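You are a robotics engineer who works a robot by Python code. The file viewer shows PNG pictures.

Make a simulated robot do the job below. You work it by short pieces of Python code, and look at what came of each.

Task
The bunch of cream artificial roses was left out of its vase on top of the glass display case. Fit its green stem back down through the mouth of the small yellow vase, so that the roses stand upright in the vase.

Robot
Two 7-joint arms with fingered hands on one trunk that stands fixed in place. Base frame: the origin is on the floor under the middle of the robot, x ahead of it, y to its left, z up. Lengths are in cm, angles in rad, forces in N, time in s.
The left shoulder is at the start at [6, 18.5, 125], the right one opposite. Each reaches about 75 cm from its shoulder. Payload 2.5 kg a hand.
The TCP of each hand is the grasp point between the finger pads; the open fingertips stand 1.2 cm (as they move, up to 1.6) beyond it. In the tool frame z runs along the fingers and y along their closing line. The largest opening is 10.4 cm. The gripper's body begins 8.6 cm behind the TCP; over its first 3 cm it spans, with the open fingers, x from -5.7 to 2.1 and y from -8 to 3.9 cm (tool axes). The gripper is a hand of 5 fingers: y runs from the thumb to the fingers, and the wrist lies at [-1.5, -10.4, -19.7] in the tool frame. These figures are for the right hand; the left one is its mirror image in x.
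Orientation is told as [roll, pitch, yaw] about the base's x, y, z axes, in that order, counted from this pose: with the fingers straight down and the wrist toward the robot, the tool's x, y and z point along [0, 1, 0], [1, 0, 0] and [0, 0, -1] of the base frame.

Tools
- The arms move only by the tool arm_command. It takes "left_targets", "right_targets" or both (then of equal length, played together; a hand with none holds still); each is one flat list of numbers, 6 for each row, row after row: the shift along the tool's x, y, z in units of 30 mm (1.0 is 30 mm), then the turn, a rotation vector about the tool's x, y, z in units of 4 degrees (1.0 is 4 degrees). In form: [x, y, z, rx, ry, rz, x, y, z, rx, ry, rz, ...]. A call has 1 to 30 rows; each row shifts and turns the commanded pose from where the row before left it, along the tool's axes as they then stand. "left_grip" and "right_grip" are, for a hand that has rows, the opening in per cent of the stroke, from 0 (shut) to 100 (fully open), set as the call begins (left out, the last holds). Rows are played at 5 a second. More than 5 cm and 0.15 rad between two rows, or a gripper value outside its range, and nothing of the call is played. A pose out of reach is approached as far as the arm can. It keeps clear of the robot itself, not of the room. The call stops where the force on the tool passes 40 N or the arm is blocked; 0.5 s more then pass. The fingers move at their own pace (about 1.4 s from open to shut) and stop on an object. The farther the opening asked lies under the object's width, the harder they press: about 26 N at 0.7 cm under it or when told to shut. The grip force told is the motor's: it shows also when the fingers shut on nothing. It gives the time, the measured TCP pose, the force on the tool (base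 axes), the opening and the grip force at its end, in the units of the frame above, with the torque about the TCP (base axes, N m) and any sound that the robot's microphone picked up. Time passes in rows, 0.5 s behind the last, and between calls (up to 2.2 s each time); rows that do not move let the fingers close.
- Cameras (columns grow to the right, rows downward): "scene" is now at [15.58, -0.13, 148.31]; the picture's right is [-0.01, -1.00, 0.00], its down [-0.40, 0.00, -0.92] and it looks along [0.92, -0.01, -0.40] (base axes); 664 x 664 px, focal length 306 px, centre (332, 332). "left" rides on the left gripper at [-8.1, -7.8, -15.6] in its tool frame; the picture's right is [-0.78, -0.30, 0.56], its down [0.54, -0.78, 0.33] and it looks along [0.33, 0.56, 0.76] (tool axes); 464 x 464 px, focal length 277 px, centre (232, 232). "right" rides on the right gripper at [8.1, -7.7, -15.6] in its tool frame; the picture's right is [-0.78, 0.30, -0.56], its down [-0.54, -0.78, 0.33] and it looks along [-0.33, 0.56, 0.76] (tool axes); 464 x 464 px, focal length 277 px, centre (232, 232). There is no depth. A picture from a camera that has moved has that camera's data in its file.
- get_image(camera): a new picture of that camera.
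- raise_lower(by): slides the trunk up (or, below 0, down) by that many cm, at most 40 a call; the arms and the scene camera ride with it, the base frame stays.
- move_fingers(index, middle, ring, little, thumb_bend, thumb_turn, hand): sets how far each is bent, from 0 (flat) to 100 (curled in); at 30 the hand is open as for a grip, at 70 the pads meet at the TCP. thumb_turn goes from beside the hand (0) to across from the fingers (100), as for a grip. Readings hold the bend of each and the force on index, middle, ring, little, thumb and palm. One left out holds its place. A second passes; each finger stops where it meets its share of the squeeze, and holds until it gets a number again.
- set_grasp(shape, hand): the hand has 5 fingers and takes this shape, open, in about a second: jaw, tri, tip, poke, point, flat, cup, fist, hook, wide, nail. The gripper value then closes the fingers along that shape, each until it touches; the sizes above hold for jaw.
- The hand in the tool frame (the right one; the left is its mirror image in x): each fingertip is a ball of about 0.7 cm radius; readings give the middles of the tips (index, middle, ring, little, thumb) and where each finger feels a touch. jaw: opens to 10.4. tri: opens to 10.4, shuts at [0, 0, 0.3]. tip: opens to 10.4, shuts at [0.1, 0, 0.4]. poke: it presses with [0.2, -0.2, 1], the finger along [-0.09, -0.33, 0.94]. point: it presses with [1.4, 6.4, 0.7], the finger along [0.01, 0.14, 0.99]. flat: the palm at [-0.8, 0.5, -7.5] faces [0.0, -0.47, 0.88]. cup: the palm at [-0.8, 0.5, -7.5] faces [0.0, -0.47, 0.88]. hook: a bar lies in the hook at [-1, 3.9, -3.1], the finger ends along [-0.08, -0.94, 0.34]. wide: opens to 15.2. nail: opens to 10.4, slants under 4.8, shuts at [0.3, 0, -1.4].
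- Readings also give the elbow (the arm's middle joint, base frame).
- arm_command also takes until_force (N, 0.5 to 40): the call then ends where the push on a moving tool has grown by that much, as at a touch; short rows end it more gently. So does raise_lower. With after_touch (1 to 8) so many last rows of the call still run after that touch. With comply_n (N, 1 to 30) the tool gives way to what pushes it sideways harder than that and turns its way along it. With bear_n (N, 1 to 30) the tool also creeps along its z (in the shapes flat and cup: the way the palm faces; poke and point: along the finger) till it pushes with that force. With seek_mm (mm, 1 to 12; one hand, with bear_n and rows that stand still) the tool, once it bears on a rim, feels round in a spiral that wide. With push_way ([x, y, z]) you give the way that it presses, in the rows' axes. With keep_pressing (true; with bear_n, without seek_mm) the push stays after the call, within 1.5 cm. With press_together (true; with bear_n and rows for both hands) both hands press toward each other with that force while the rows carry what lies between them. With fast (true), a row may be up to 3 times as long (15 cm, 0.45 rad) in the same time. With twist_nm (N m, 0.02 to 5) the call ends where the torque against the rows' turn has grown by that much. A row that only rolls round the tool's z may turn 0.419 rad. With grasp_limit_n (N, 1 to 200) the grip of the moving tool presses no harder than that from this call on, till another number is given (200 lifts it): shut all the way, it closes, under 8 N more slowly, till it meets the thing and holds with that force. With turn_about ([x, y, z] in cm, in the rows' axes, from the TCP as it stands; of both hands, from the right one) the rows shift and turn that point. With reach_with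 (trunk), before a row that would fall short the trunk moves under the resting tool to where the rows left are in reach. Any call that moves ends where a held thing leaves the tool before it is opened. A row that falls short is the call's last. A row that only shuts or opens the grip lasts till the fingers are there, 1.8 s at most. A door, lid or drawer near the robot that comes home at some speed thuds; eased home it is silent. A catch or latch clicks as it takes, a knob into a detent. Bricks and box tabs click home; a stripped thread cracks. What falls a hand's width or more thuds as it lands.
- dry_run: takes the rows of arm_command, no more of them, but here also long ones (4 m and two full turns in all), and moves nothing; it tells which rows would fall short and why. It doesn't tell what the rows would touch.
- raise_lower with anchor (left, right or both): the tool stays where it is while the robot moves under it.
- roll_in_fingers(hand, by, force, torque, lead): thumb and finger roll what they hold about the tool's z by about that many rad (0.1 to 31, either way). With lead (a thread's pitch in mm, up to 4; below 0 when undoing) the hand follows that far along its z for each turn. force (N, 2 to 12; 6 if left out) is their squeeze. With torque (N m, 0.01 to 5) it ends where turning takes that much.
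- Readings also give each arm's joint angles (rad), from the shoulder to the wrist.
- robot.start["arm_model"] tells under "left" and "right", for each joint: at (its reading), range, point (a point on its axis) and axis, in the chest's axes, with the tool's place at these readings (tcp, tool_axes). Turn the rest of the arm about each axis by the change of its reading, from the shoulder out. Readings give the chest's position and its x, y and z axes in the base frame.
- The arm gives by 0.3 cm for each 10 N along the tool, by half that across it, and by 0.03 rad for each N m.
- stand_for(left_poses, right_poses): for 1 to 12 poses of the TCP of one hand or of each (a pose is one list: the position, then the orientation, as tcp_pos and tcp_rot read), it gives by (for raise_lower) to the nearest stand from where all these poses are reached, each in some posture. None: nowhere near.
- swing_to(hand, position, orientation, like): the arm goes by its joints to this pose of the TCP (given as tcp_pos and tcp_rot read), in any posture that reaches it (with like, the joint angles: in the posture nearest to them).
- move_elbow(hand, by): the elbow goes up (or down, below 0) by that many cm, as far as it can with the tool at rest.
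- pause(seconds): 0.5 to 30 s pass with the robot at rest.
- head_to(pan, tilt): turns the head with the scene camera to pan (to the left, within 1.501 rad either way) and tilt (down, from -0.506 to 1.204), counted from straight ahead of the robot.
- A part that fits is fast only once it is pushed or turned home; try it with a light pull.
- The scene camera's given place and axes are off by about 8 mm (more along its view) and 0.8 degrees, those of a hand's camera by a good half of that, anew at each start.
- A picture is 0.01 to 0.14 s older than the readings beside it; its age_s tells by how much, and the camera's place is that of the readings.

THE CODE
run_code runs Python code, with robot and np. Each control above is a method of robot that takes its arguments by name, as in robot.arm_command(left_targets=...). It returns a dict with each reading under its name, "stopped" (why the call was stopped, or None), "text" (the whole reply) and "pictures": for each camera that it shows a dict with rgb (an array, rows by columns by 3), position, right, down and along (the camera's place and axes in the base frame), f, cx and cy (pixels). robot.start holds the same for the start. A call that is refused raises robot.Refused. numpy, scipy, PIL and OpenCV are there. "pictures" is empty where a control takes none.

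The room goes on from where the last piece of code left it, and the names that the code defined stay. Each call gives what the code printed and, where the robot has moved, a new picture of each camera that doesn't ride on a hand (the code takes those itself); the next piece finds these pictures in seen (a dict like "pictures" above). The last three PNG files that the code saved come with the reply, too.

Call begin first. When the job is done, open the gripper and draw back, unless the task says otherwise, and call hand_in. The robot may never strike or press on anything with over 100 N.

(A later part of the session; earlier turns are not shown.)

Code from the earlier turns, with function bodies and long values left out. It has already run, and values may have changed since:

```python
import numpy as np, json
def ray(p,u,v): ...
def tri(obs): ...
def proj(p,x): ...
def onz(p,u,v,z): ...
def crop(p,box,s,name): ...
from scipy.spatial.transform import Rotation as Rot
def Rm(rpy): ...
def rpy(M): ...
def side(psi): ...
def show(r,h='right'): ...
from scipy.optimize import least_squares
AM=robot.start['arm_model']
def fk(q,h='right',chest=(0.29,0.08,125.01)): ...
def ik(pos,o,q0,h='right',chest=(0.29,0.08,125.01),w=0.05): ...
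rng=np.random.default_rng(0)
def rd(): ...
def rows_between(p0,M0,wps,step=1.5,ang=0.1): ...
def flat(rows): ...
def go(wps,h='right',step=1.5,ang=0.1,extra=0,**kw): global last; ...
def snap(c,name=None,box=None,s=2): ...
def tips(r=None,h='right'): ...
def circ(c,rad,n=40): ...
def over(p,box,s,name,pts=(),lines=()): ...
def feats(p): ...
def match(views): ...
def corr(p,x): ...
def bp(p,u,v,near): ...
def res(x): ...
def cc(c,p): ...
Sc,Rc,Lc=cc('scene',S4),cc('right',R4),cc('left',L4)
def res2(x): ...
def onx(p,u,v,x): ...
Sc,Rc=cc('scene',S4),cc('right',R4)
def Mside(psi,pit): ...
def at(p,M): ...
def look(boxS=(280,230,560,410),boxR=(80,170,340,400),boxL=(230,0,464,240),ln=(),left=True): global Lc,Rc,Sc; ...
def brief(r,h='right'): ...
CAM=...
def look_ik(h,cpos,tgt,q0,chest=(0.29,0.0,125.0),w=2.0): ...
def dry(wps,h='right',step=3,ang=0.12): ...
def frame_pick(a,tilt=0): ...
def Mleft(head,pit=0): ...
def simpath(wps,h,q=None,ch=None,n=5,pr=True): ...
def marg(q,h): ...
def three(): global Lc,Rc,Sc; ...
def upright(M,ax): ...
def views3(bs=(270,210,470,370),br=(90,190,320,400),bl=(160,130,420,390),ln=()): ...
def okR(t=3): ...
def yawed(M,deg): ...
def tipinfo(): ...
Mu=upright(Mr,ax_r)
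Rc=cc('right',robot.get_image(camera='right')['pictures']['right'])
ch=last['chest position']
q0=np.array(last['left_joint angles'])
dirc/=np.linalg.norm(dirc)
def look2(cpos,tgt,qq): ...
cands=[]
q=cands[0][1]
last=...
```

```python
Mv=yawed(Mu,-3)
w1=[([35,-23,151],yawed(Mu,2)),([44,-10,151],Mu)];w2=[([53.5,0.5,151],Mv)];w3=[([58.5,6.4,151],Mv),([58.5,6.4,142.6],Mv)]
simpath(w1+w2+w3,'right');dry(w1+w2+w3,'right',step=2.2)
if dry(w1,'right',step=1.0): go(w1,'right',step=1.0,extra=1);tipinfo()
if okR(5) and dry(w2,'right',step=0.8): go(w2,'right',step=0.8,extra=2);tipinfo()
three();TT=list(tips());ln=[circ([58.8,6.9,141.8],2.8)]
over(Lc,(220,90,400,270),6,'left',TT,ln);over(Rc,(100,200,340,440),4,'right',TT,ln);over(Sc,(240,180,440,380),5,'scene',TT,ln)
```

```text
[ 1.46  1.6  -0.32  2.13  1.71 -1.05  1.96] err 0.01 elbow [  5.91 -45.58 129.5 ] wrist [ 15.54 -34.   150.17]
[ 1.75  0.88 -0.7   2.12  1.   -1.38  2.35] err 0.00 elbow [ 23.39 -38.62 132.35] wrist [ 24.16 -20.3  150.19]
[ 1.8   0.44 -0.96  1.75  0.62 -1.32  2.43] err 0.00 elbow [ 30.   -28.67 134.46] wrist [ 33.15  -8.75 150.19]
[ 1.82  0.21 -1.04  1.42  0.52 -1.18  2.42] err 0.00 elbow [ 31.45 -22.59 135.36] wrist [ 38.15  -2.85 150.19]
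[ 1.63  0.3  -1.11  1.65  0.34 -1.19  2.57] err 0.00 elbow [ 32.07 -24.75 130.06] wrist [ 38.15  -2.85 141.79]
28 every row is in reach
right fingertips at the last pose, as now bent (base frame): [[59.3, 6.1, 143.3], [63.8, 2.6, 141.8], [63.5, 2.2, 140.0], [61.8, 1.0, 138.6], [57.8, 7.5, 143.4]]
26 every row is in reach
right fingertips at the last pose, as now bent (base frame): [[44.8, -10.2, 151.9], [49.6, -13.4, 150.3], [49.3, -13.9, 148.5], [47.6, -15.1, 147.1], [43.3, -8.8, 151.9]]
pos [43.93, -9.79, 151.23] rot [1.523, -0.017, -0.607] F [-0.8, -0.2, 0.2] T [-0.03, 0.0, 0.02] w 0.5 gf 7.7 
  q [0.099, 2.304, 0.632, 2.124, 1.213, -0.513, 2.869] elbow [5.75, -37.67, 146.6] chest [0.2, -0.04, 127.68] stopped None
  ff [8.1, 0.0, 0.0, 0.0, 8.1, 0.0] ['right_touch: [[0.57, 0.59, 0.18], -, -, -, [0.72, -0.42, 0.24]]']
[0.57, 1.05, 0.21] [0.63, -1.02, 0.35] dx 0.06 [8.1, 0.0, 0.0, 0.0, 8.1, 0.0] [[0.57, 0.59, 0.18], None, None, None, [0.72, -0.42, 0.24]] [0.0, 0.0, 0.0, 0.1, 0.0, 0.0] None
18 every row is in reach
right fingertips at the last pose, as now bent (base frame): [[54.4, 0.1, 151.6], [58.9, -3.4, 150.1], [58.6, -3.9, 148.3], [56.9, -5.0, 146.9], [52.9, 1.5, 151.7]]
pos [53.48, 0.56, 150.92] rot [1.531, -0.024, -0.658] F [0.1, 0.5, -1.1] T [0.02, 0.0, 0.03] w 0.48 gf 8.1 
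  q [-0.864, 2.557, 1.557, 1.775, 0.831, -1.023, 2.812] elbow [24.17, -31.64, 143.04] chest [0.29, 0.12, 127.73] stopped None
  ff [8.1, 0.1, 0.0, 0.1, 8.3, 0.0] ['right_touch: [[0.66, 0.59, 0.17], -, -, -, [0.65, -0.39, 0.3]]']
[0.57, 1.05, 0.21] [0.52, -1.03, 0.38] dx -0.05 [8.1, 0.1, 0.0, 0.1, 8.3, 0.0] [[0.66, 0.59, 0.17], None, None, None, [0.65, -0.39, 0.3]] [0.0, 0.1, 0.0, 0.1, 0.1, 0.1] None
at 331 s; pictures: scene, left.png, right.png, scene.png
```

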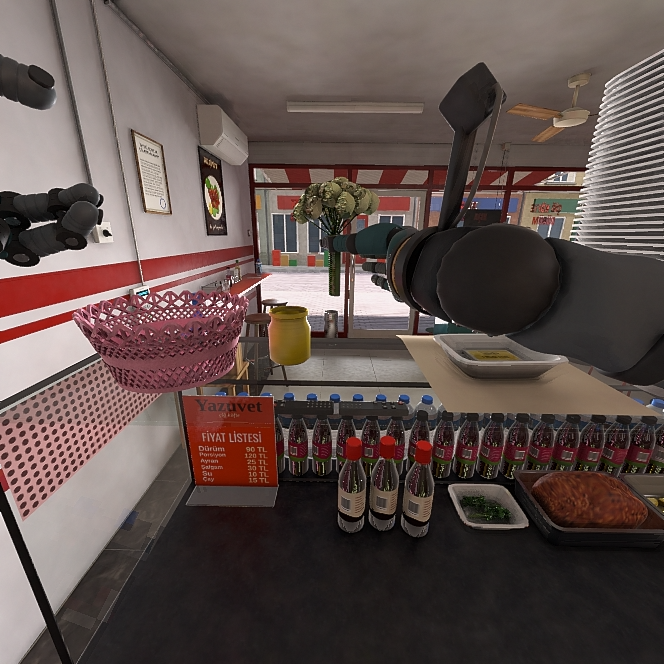

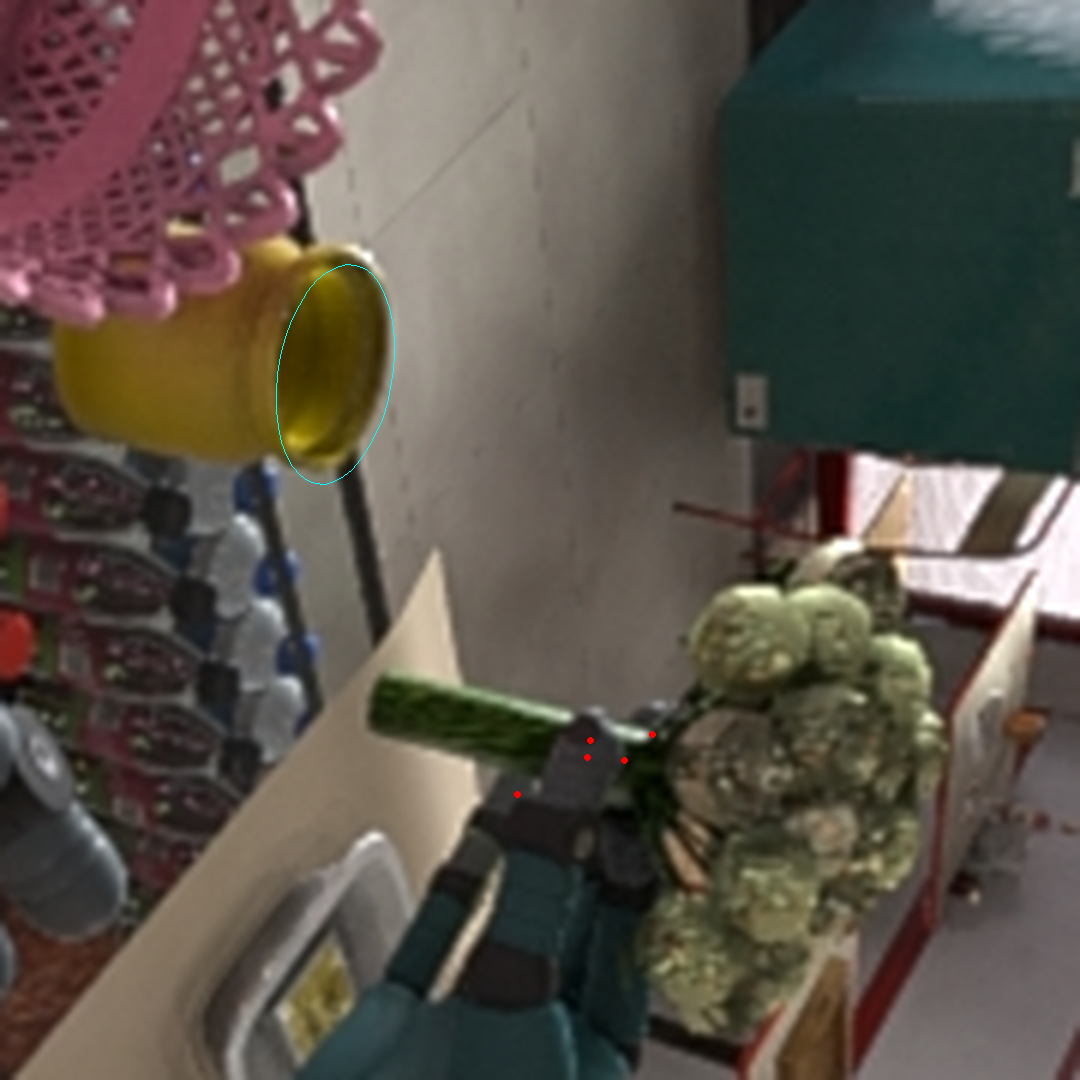

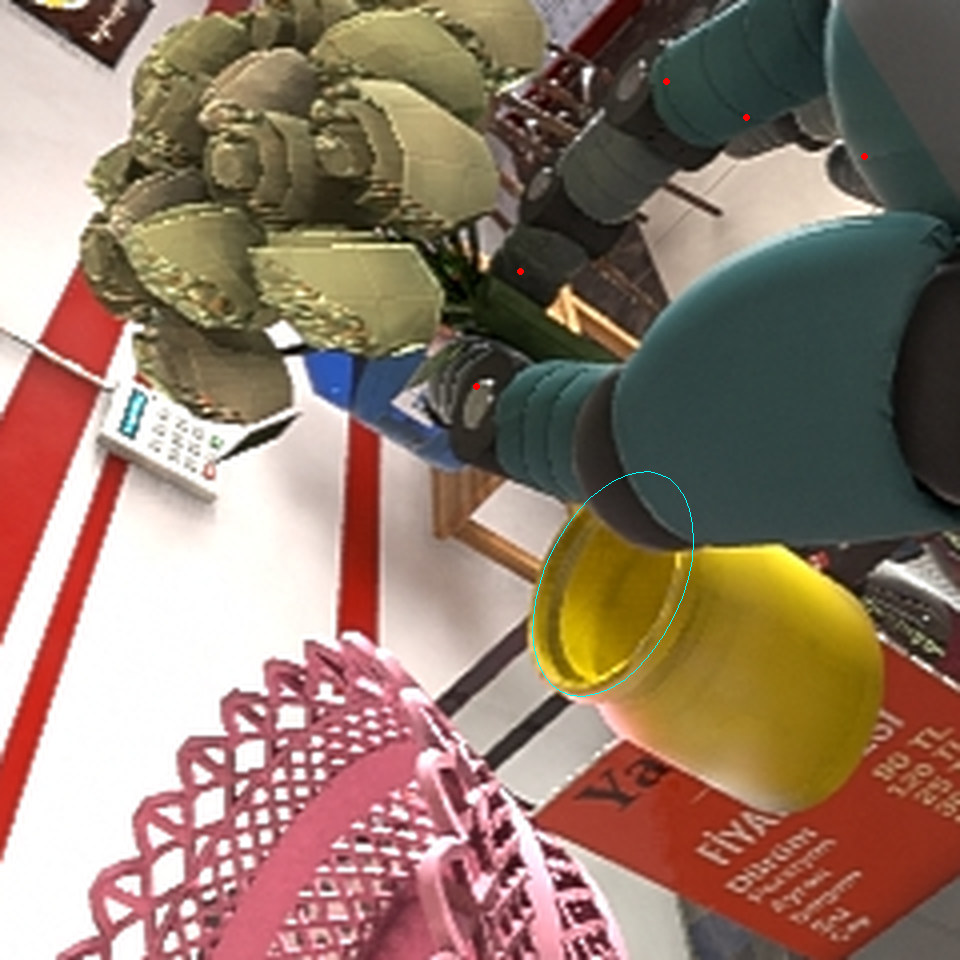

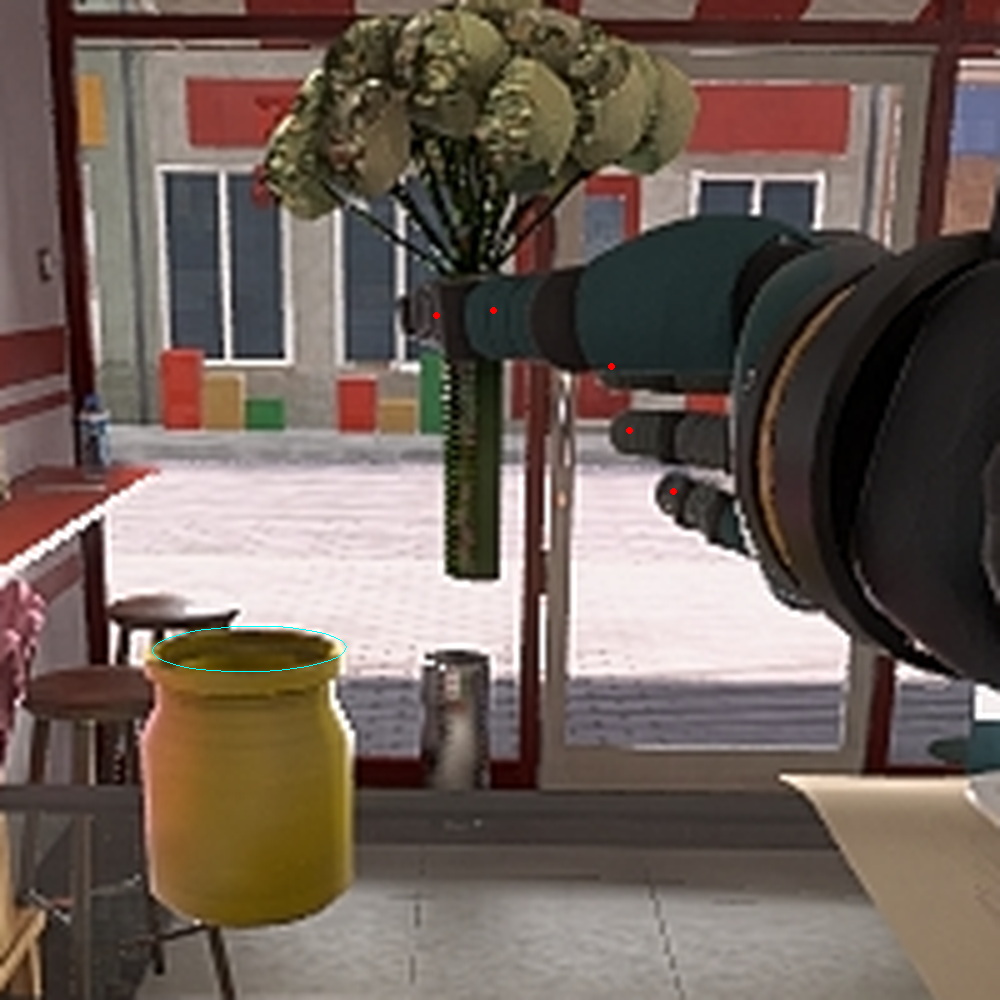

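```python
vm=tri([(Sc,240+245/5,180+651/5),(Lc,220+332/6,90+356/6),(Rc,100+609/4,200+588/4)]);print('mouth',vm)
ft=tri([(Sc,240+472/5,180+573/5),(Lc,220+378/6,90+703/6)]);print('foot',ft,Rm(last['right_tcp_rot']).T@(ft[0]-last['right_tcp_pos']))
dry(w3,'right',step=0.8)
ch=last['chest position'];qa=np.array(last['right_joint angles'])
for cz in (127.7,120,112):
    q,e=ik(np.array([58.5,6.4,142.6]),rpy(Mv),qa,'right',(0,0,cz));print(cz,q,e)
```

```text
mouth (array([ 59.03,   7.22, 141.53]), [0.16, 0.11, 0.13])
foot (array([ 53.77,   0.57, 145.03]), [0.05, 0.05]) [-5.88  0.08  0.42]
21 right hand would fall short: row 1, 2, 3, 4, 5, 6, 7, 8, 9, 10 (row 1: joint 2 at its end (1 is at the shoulder); short by 0.8 cm and 0.0 rad; another posture of the arm reaches the last pose; with reach_with the robot looks for a place from which the rows are in reach)
right fingertips at the last pose, as now bent (base frame): [[59.4, 6.0, 143.3], [64.0, 2.4, 141.7], [63.6, 2.0, 140.0], [61.9, 0.8, 138.5], [58.0, 7.3, 143.2]]
127.7 [-1.15  2.57  1.53  1.78  0.49 -0.84  2.94] 4.384135018114665
120 [-1.03  2.57  1.57  1.68  0.69 -0.78  2.79] 5.77840428553767
112 [-0.9   2.57  1.57  1.56  0.89 -0.71  2.65] 8.078412922821228
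at 331 s; pictures: scene
```

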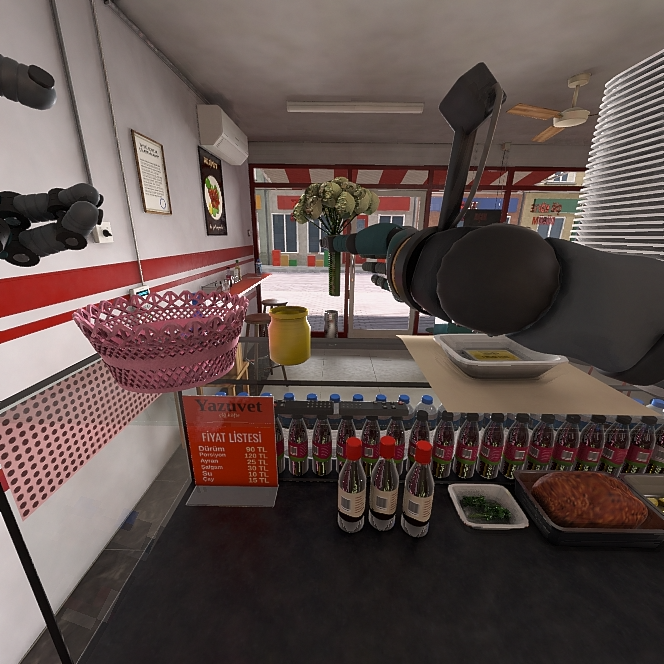

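```python
wb=[([44,-10,150],Mu),([37,-21,147],yawed(Mu,2))]
if dry(wb,'right',step=1.0): go(wb,'right',step=1.0,extra=1);tipinfo()
def selfmotion(h='right',n=24,ds=0.12):
    ch=last['chest position'];q0=np.array(last[h+'_joint angles']);p,M,_=fk(q0,h,ch)
    def J(q):
        p0,M0,_=fk(q,h,ch);o=[]
        for i in range(7):
            d=np.zeros(7);d[i]=1e-5;p1,M1,_=fk(q+d,h,ch);o.append(np.r_[p1-p0,20*Rot.from_matrix(M1@M0.T).as_rotvec()]/1e-5)
        return np.array(o).T
    for sg in (1,-1):
        q=q0.copy();v0=None;print('dir',sg)
        for k in range(n):
            v=np.linalg.svd(J(q))[2][-1];v=v*(sg*np.sign(v[0]) if v0 is None else np.sign(v@v0));v0=v
            q,e=ik(p,rpy(M),q+2*ds*v,h,ch,w=0.3)
            if k%3==2: print('  ',q,'elbow',fk(q,h,ch)[2][3],'e %.2f'%e)
            if marg(q,h)<0.01: print('   limit',q);break
selfmotion()
```

```text
29 every row is in reach
right fingertips at the last pose, as now bent (base frame): [[37.9, -21.4, 147.8], [42.7, -24.5, 146.2], [42.5, -25.0, 144.5], [40.8, -26.3, 143.0], [36.3, -20.2, 147.7]]
pos [36.99, -21.11, 147.02] rot [1.518, -0.027, -0.577] F [0.5, -0.5, 0.0] T [0.0, 0.01, -0.03] w 0.48 gf 8.5 
  q [-0.604, 1.508, 1.637, 2.271, 1.576, -0.958, 2.051] elbow [6.2, -45.67, 127.87] chest [0.19, -0.09, 127.52] stopped None
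  ff [8.1, 0.0, 0.0, 0.0, 8.2, 0.0] ['right_touch: [[0.59, 0.63, 0.18], -, -, -, [0.64, -0.48, 0.29]]']
[0.57, 1.05, 0.21] [0.52, -1.03, 0.38] dx -0.05 [8.1, 0.0, 0.0, 0.0, 8.2, 0.0] [[0.59, 0.63, 0.18], None, None, None, [0.64, -0.48, 0.29]] [0.0, 0.0, 0.1, 0.0, 0.0, 0.0] None
dir 1
   [-0.09  1.5   1.14  2.27  1.56 -0.99  2.05] elbow [  6.7  -45.65 127.4 ] e 0.00
   [ 0.44  1.46  0.65  2.27  1.54 -1.06  2.05] elbow [  8.03 -45.56 126.68] e 0.00
   [ 0.92  1.27  0.29  2.27  1.45 -1.28  2.03] elbow [ 13.06 -44.51 124.46] e 0.00
   [ 1.18  0.84  0.3   2.27  1.27 -1.74  1.93] elbow [ 22.86 -39.08 122.55] e 0.00
   limit [ 1.29  0.58  0.37  2.27  1.12 -2.01  1.82]
dir -1
   [-1.12  1.5   2.13  2.27  1.59 -0.92  2.05] elbow [  5.11 -45.64 128.35] e 0.00
   limit [-1.15  1.49  2.16  2.27  1.59 -0.92  2.05]
at 338 s; pictures: scene
```

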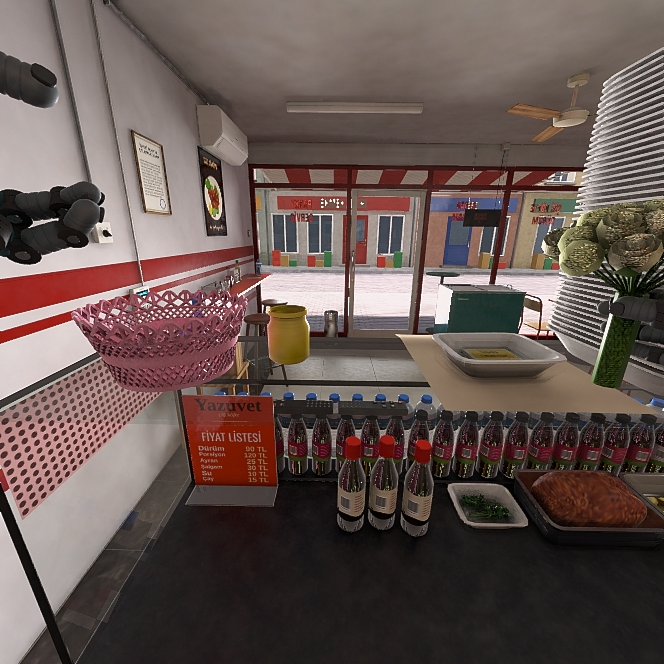

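```python
last=robot.move_elbow(hand='right',by=-4);brief(last);tipinfo();print([l for l in last['text'].split('\n') if 'elbow' in l])
w1=[([45,-9,149.5],Mu),([53.5,0.5,150.5],Mv)];w3=[([58.7,6.8,150],Mv),([58.7,6.8,142.2],Mv)]
simpath(w1+w3,'right');dry(w1+w3,'right',step=1.8)
```

```text
pos [36.96, -21.08, 147.02] rot [1.517, -0.026, -0.575] F [-0.9, -0.2, -0.2] T [0.0, -0.02, 0.02] w 0.48 gf 7.7 
  q [0.935, 1.258, 0.283, 2.269, 1.452, -1.295, 2.032] elbow [13.45, -44.39, 124.36] chest [0.17, -0.15, 127.42] stopped None
  ff [8.0, 0.1, 0.0, 0.1, 8.0, 0.0] ['right_touch: [[0.66, 0.62, 0.21], -, -, -, [0.66, -0.36, 0.29]]']
[0.57, 1.05, 0.21] [0.52, -1.03, 0.38] dx -0.05 [8.0, 0.1, 0.0, 0.1, 8.0, 0.0] [[0.66, 0.62, 0.21], None, None, None, [0.66, -0.36, 0.29]] [0.0, 0.1, 0.1, 0.0, 0.0, 0.0] None
['left_elbow: [-2.17, 35.75, 146.34]', 'right_elbow: [13.45, -44.39, 124.36]']
[ 1.57  0.72 -0.52  2.14  0.86 -1.5   2.27] err 0.00 elbow [ 26.82 -35.7  129.12] wrist [ 25.16 -19.3  148.69]
[ 1.67  0.36 -0.79  1.76  0.53 -1.4   2.31] err 0.00 elbow [ 31.37 -26.71 131.56] wrist [ 33.15  -8.75 149.69]
[ 1.71  0.14 -0.89  1.43  0.4  -1.23  2.32] err 0.00 elbow [ 32.37 -20.86 132.47] wrist [ 38.35  -2.45 149.19]
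[ 1.51  0.22 -0.96  1.63  0.26 -1.22  2.44] err 0.00 elbow [ 32.61 -22.82 127.02] wrist [ 38.35  -2.45 141.39]
27 every row is in reach
right fingertips at the last pose, as now bent (base frame): [[59.6, 6.5, 143.0], [64.1, 3.0, 141.4], [63.8, 2.5, 139.6], [62.1, 1.4, 138.2], [58.1, 7.9, 142.9]]
at 341 s; pictures: scene
```

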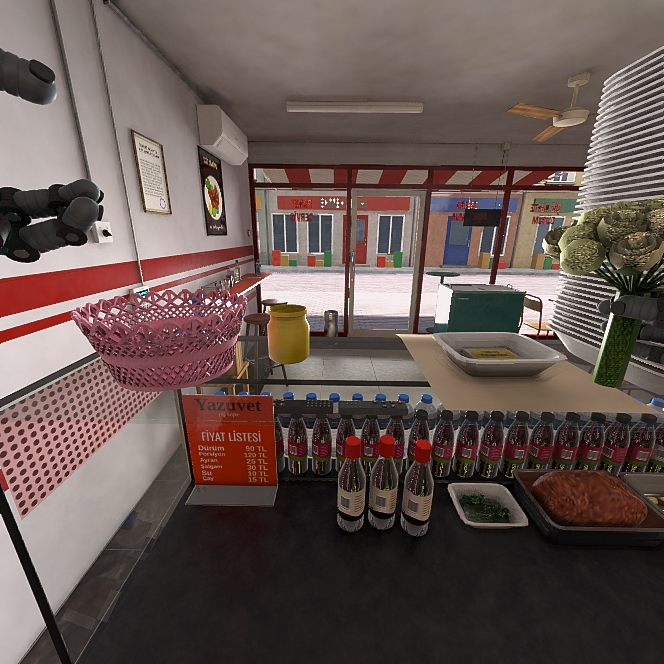

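```python
foot_r=np.array([-5.88,0.08,0.42]);ax_r=np.array([0.55,0.0,0.28])-foot_r;ax_r/=np.linalg.norm(ax_r)
Mv=upright(Mside(52,0),ax_r);VM=np.array([59.0,7.2,141.55])
w1=[([45,-9,149.5],Mv),([53,0,150],Mv)]
if dry(w1,'right',step=1.0): go(w1,'right',step=1.0,extra=1);tipinfo()
w2=[(VM+[0,0,2.0]-Mv@foot_r,Mv)]
if okR(5) and dry(w2,'right',step=0.6): go(w2,'right',step=0.6,until_force=3,extra=3);tipinfo()
def vview():
    three();TT=list(tips());F=np.array(last['right_tcp_pos'])+Rm(last['right_tcp_rot'])@foot_r;print('foot',F)
    ln=[circ(VM,2.8),[VM-[0,0,7.6],VM+[0,0,9]]]
    over(Lc,(220,90,380,220),7,'left',TT+[F],ln);over(Rc,(100,180,340,420),4,'right',TT+[F],ln);over(Sc,(220,200,400,380),6,'scene',TT+[F],ln)
vview()
```

```text
28 every row is in reach
right fingertips at the last pose, as now bent (base frame): [[53.8, -0.5, 150.8], [58.4, -3.9, 149.0], [58.0, -4.3, 147.2], [56.3, -5.4, 145.8], [52.4, 0.9, 150.8]]
pos [52.89, -0.06, 150.17] rot [1.553, 0.013, -0.657] F [-0.2, 0.6, -0.6] T [0.0, 0.01, 0.0] w 0.47 gf 8.0 
  q [1.712, 0.435, -0.853, 1.824, 0.579, -1.389, 2.424] elbow [30.64, -28.87, 132.25] chest [0.21, 0.04, 127.47] stopped None
  ff [8.0, 0.0, 0.0, 0.0, 7.9, 0.0] ['right_touch: [[0.6, 0.56, 0.17], -, -, -, [0.59, -0.38, 0.31]]']
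[0.57, 1.05, 0.21] [0.52, -1.03, 0.38] dx -0.05 [8.0, 0.0, 0.0, 0.0, 7.9, 0.0] [[0.6, 0.56, 0.17], None, None, None, [0.59, -0.38, 0.31]] [0.1, 0.0, 0.1, 0.0, 0.1, 0.0] None
16 every row is in reach
right fingertips at the last pose, as now bent (base frame): [[59.8, 6.6, 150.1], [64.3, 3.2, 148.3], [63.9, 2.8, 146.5], [62.2, 1.7, 145.1], [58.3, 8.0, 150.1]]
pos [58.84, 7.16, 149.41] rot [1.549, 0.014, -0.663] F [-0.9, -0.2, -0.2] T [-0.01, -0.02, -0.02] w 0.47 gf 7.2 
  q [1.733, 0.18, -0.962, 1.471, 0.426, -1.232, 2.436] elbow [32.38, -21.78, 133.28] chest [0.26, 0.14, 127.65] stopped None
  ff [8.1, 0.1, 0.1, 0.0, 8.0, 0.0] ['right_touch: [[0.55, 0.61, 0.2], -, -, -, [0.57, -0.56, 0.3]]']
[0.57, 1.05, 0.21] [0.52, -1.03, 0.38] dx -0.05 [8.1, 0.1, 0.1, 0.0, 8.0, 0.0] [[0.55, 0.61, 0.2], None, None, None, [0.57, -0.56, 0.3]] [0.0, 0.0, 0.1, 0.0, 0.0, 0.0] None
foot [ 59.02   7.39 143.52]
at 352 s; pictures: scene, left.png, right.png, scene.png
```

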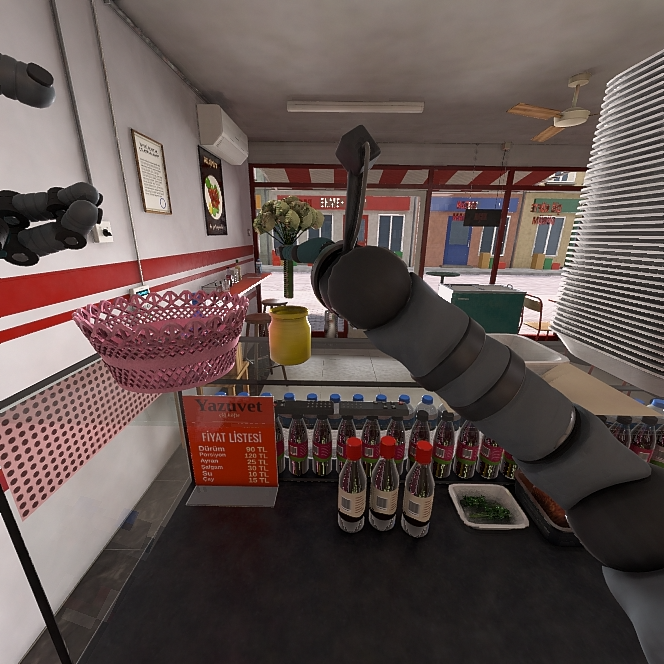

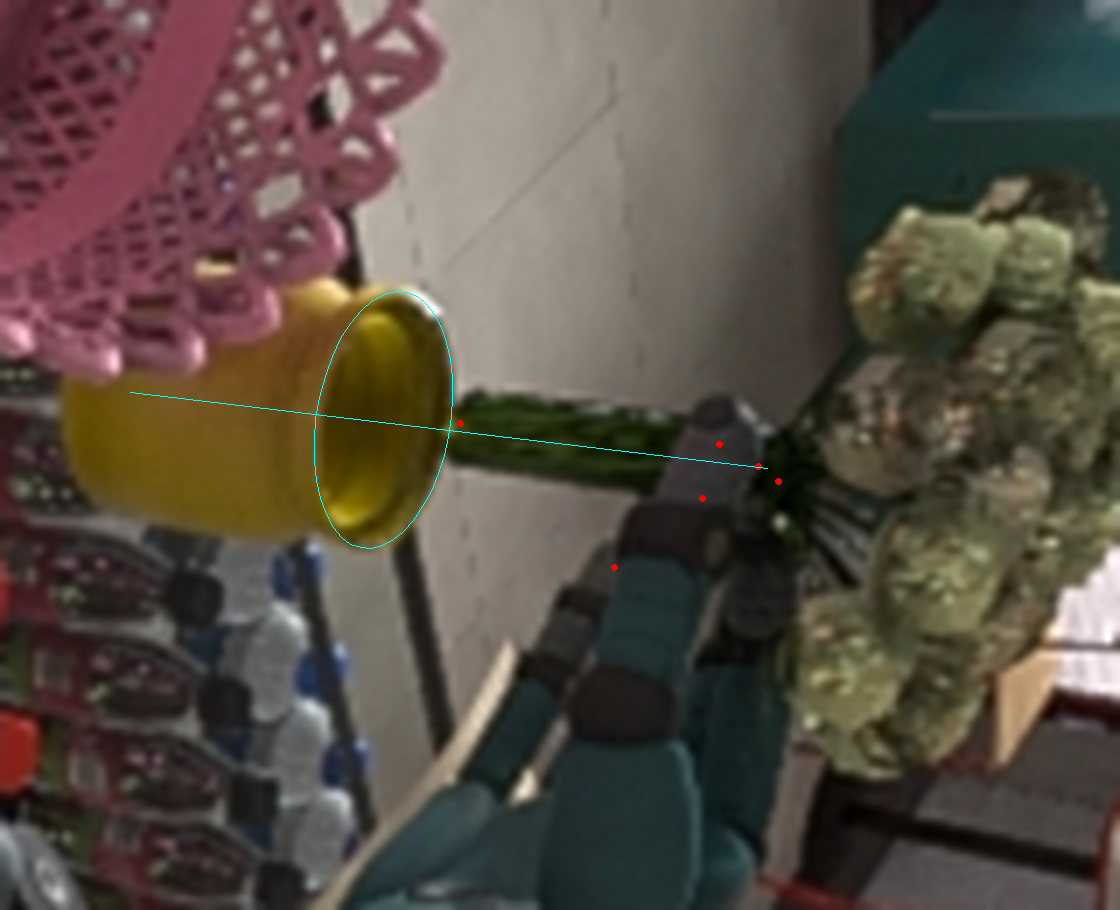

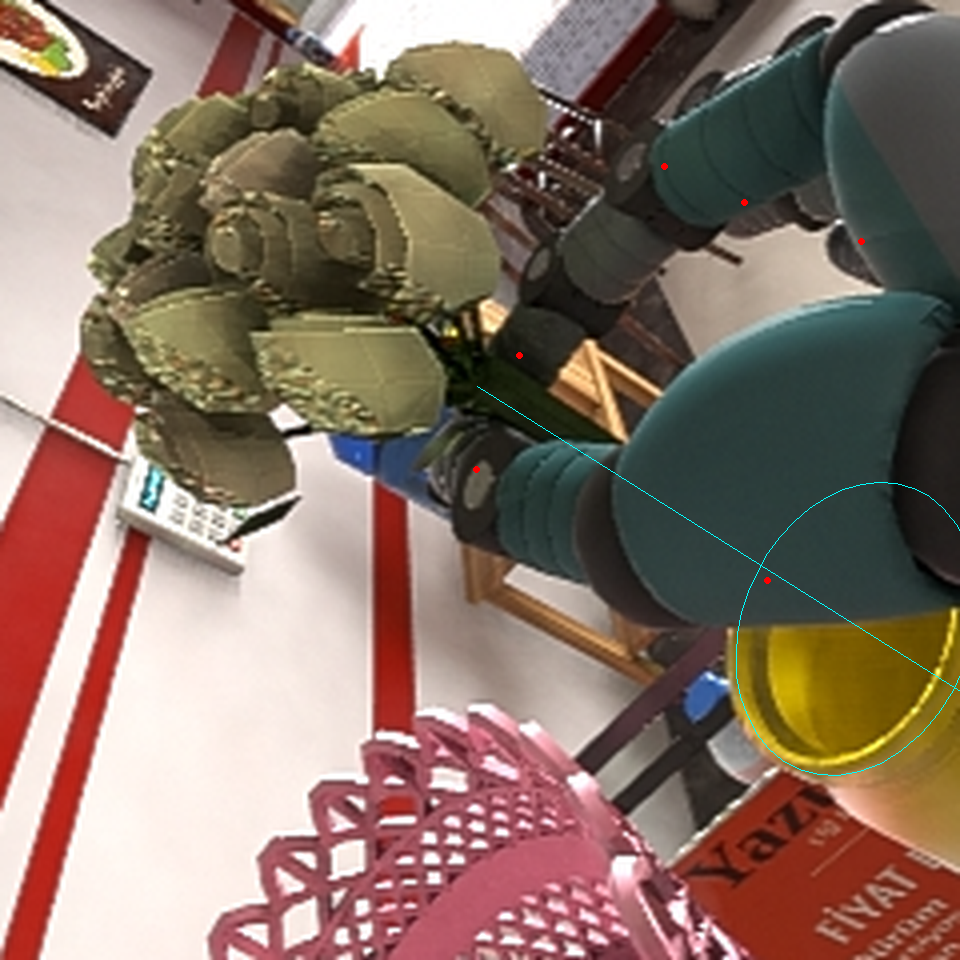

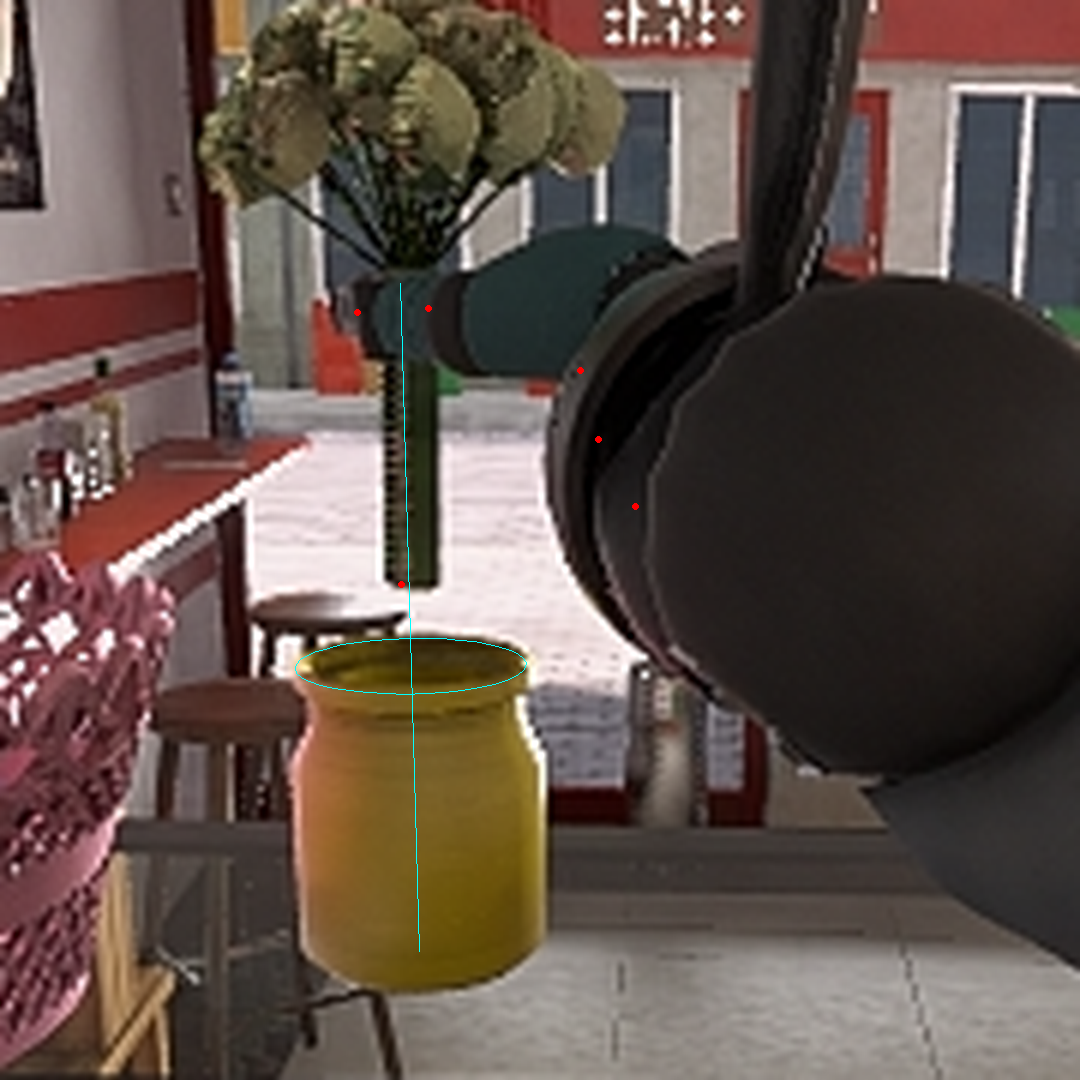

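```python
import inspect
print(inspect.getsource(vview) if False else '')
print(last['text'][:2500])
vview()
```

```text
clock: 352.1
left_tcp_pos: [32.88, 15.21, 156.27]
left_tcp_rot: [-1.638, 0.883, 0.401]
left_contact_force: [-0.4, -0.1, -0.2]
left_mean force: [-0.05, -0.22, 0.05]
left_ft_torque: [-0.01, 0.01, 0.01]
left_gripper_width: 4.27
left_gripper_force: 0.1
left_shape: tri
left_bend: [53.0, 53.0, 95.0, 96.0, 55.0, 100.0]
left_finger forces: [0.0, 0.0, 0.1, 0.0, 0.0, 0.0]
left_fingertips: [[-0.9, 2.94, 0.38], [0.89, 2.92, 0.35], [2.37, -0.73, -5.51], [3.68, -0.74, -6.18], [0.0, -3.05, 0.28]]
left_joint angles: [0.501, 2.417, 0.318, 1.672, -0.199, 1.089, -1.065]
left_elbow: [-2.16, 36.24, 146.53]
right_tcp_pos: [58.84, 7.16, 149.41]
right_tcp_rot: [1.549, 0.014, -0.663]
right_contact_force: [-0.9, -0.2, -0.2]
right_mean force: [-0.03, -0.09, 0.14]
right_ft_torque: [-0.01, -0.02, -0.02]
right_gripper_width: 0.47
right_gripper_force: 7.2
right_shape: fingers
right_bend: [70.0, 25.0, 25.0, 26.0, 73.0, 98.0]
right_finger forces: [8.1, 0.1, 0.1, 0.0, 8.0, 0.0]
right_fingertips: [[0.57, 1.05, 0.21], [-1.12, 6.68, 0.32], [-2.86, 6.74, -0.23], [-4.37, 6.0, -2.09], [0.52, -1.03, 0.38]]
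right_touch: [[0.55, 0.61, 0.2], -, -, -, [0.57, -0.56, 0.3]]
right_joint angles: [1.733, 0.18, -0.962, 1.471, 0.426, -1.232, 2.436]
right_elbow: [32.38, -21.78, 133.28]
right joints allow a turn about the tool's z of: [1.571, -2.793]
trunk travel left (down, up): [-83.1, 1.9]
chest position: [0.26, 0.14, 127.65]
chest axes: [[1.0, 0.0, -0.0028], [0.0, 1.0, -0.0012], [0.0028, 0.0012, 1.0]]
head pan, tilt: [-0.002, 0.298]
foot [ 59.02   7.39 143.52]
at 352 s; pictures: left.png, right.png, scene.png
```

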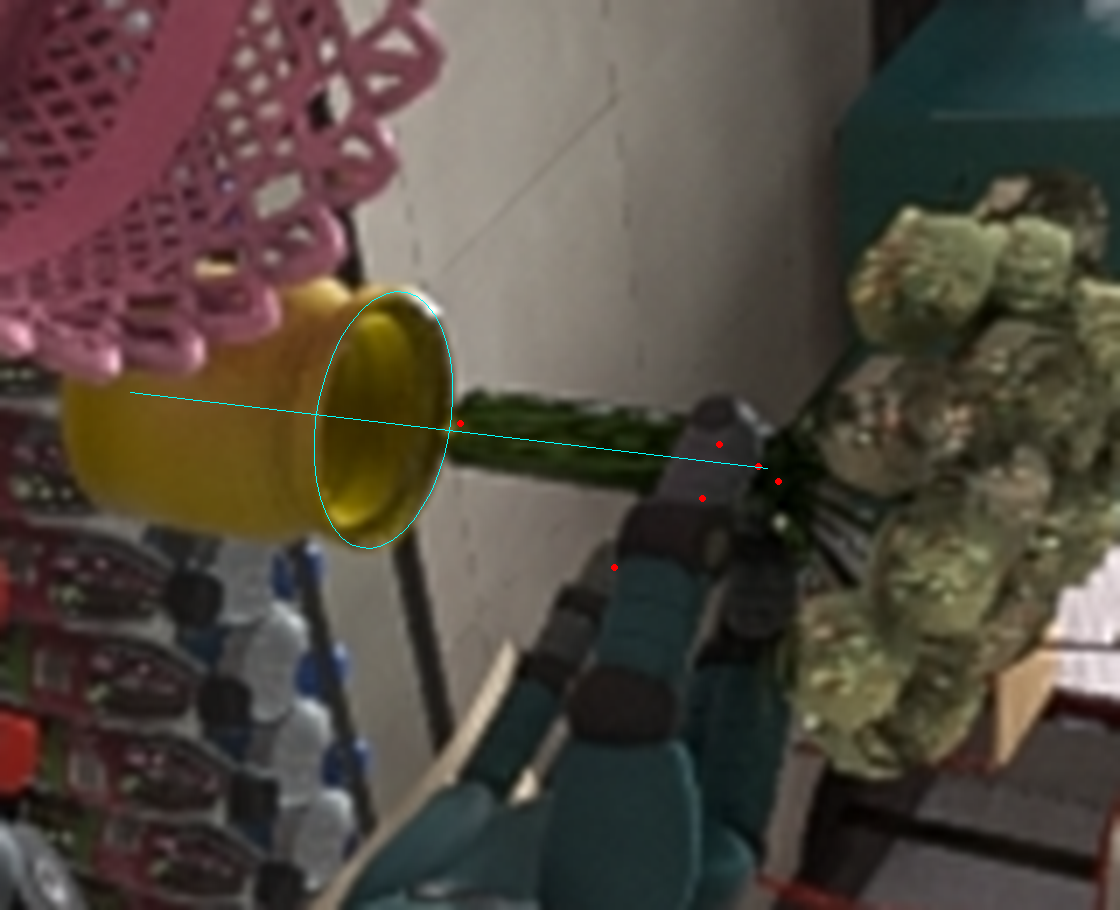

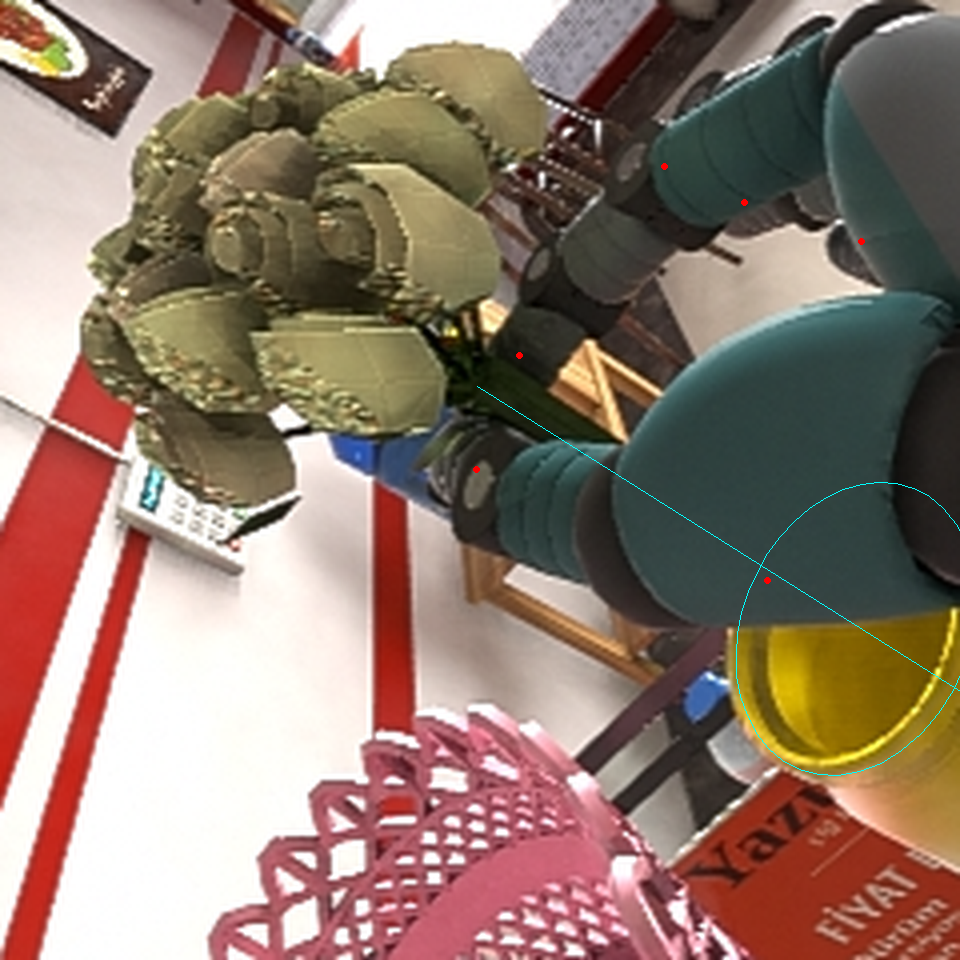

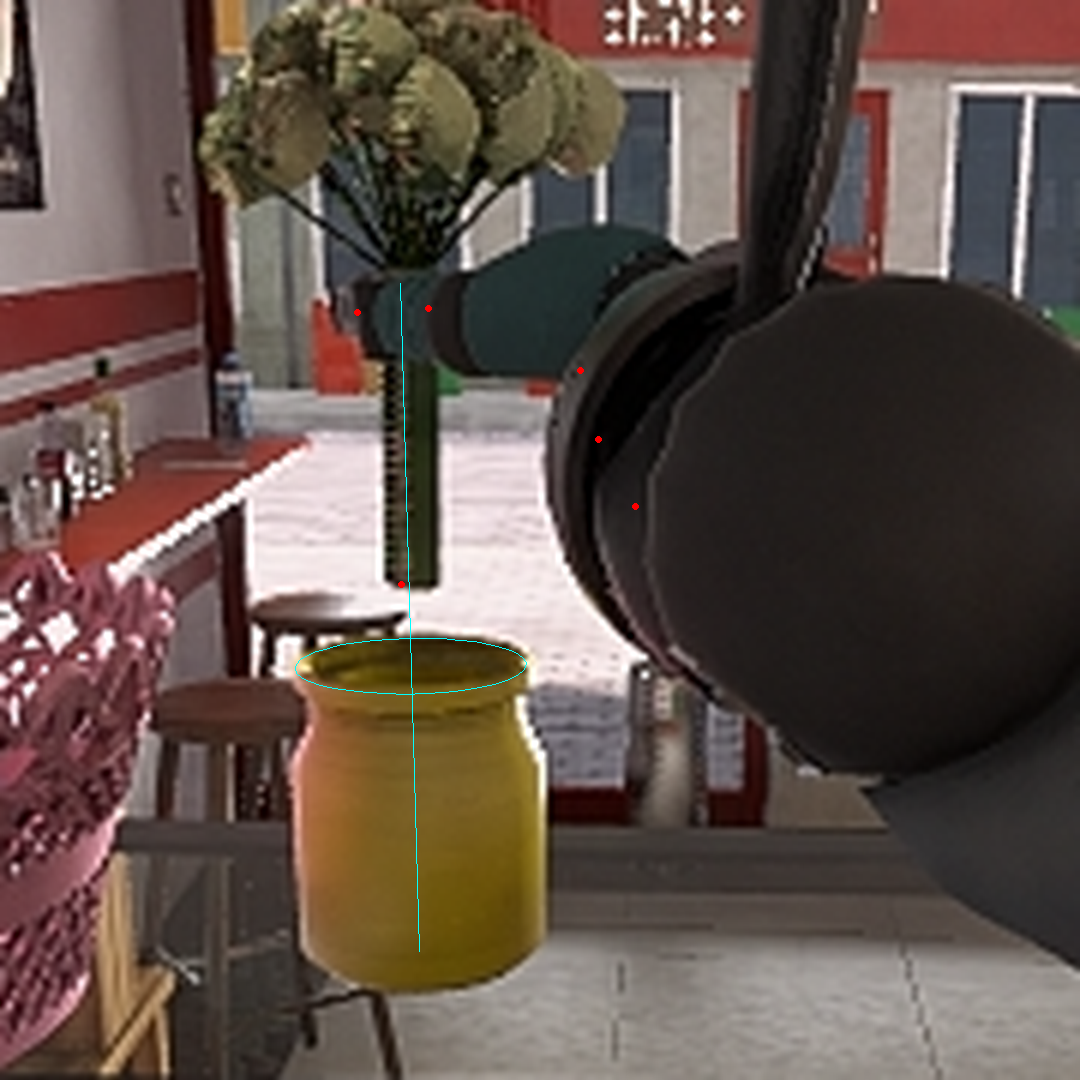

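```python
p0=np.array(last['right_tcp_pos']); print(p0)
r=go([(p0+np.array([0,0,-3.5]),Mv)],h='right',step=0.4,until_force=2.5)
print(last.get('heard'), last['stopped'])
vview()
```

```text
[ 58.84   7.16 149.41]
pos [58.86, 7.09, 146.04] rot [1.549, 0.014, -0.663] F [0.5, -0.6, -1.0] T [0.0, 0.01, 0.0] w 0.47 gf 8.3 
  q [1.641, 0.209, -0.981, 1.567, 0.353, -1.234, 2.484] elbow [32.44, -22.43, 130.52] chest [0.27, 0.14, 127.65] stopped None
  ff [8.0, 0.0, 0.0, 0.0, 7.9, 0.0] ['right_touch: [[0.59, 0.55, 0.32], -, -, -, [0.63, -0.48, 0.31]]']
None None
foot [ 59.04   7.32 140.15]
at 354 s; pictures: scene, left.png, right.png, scene.png
```

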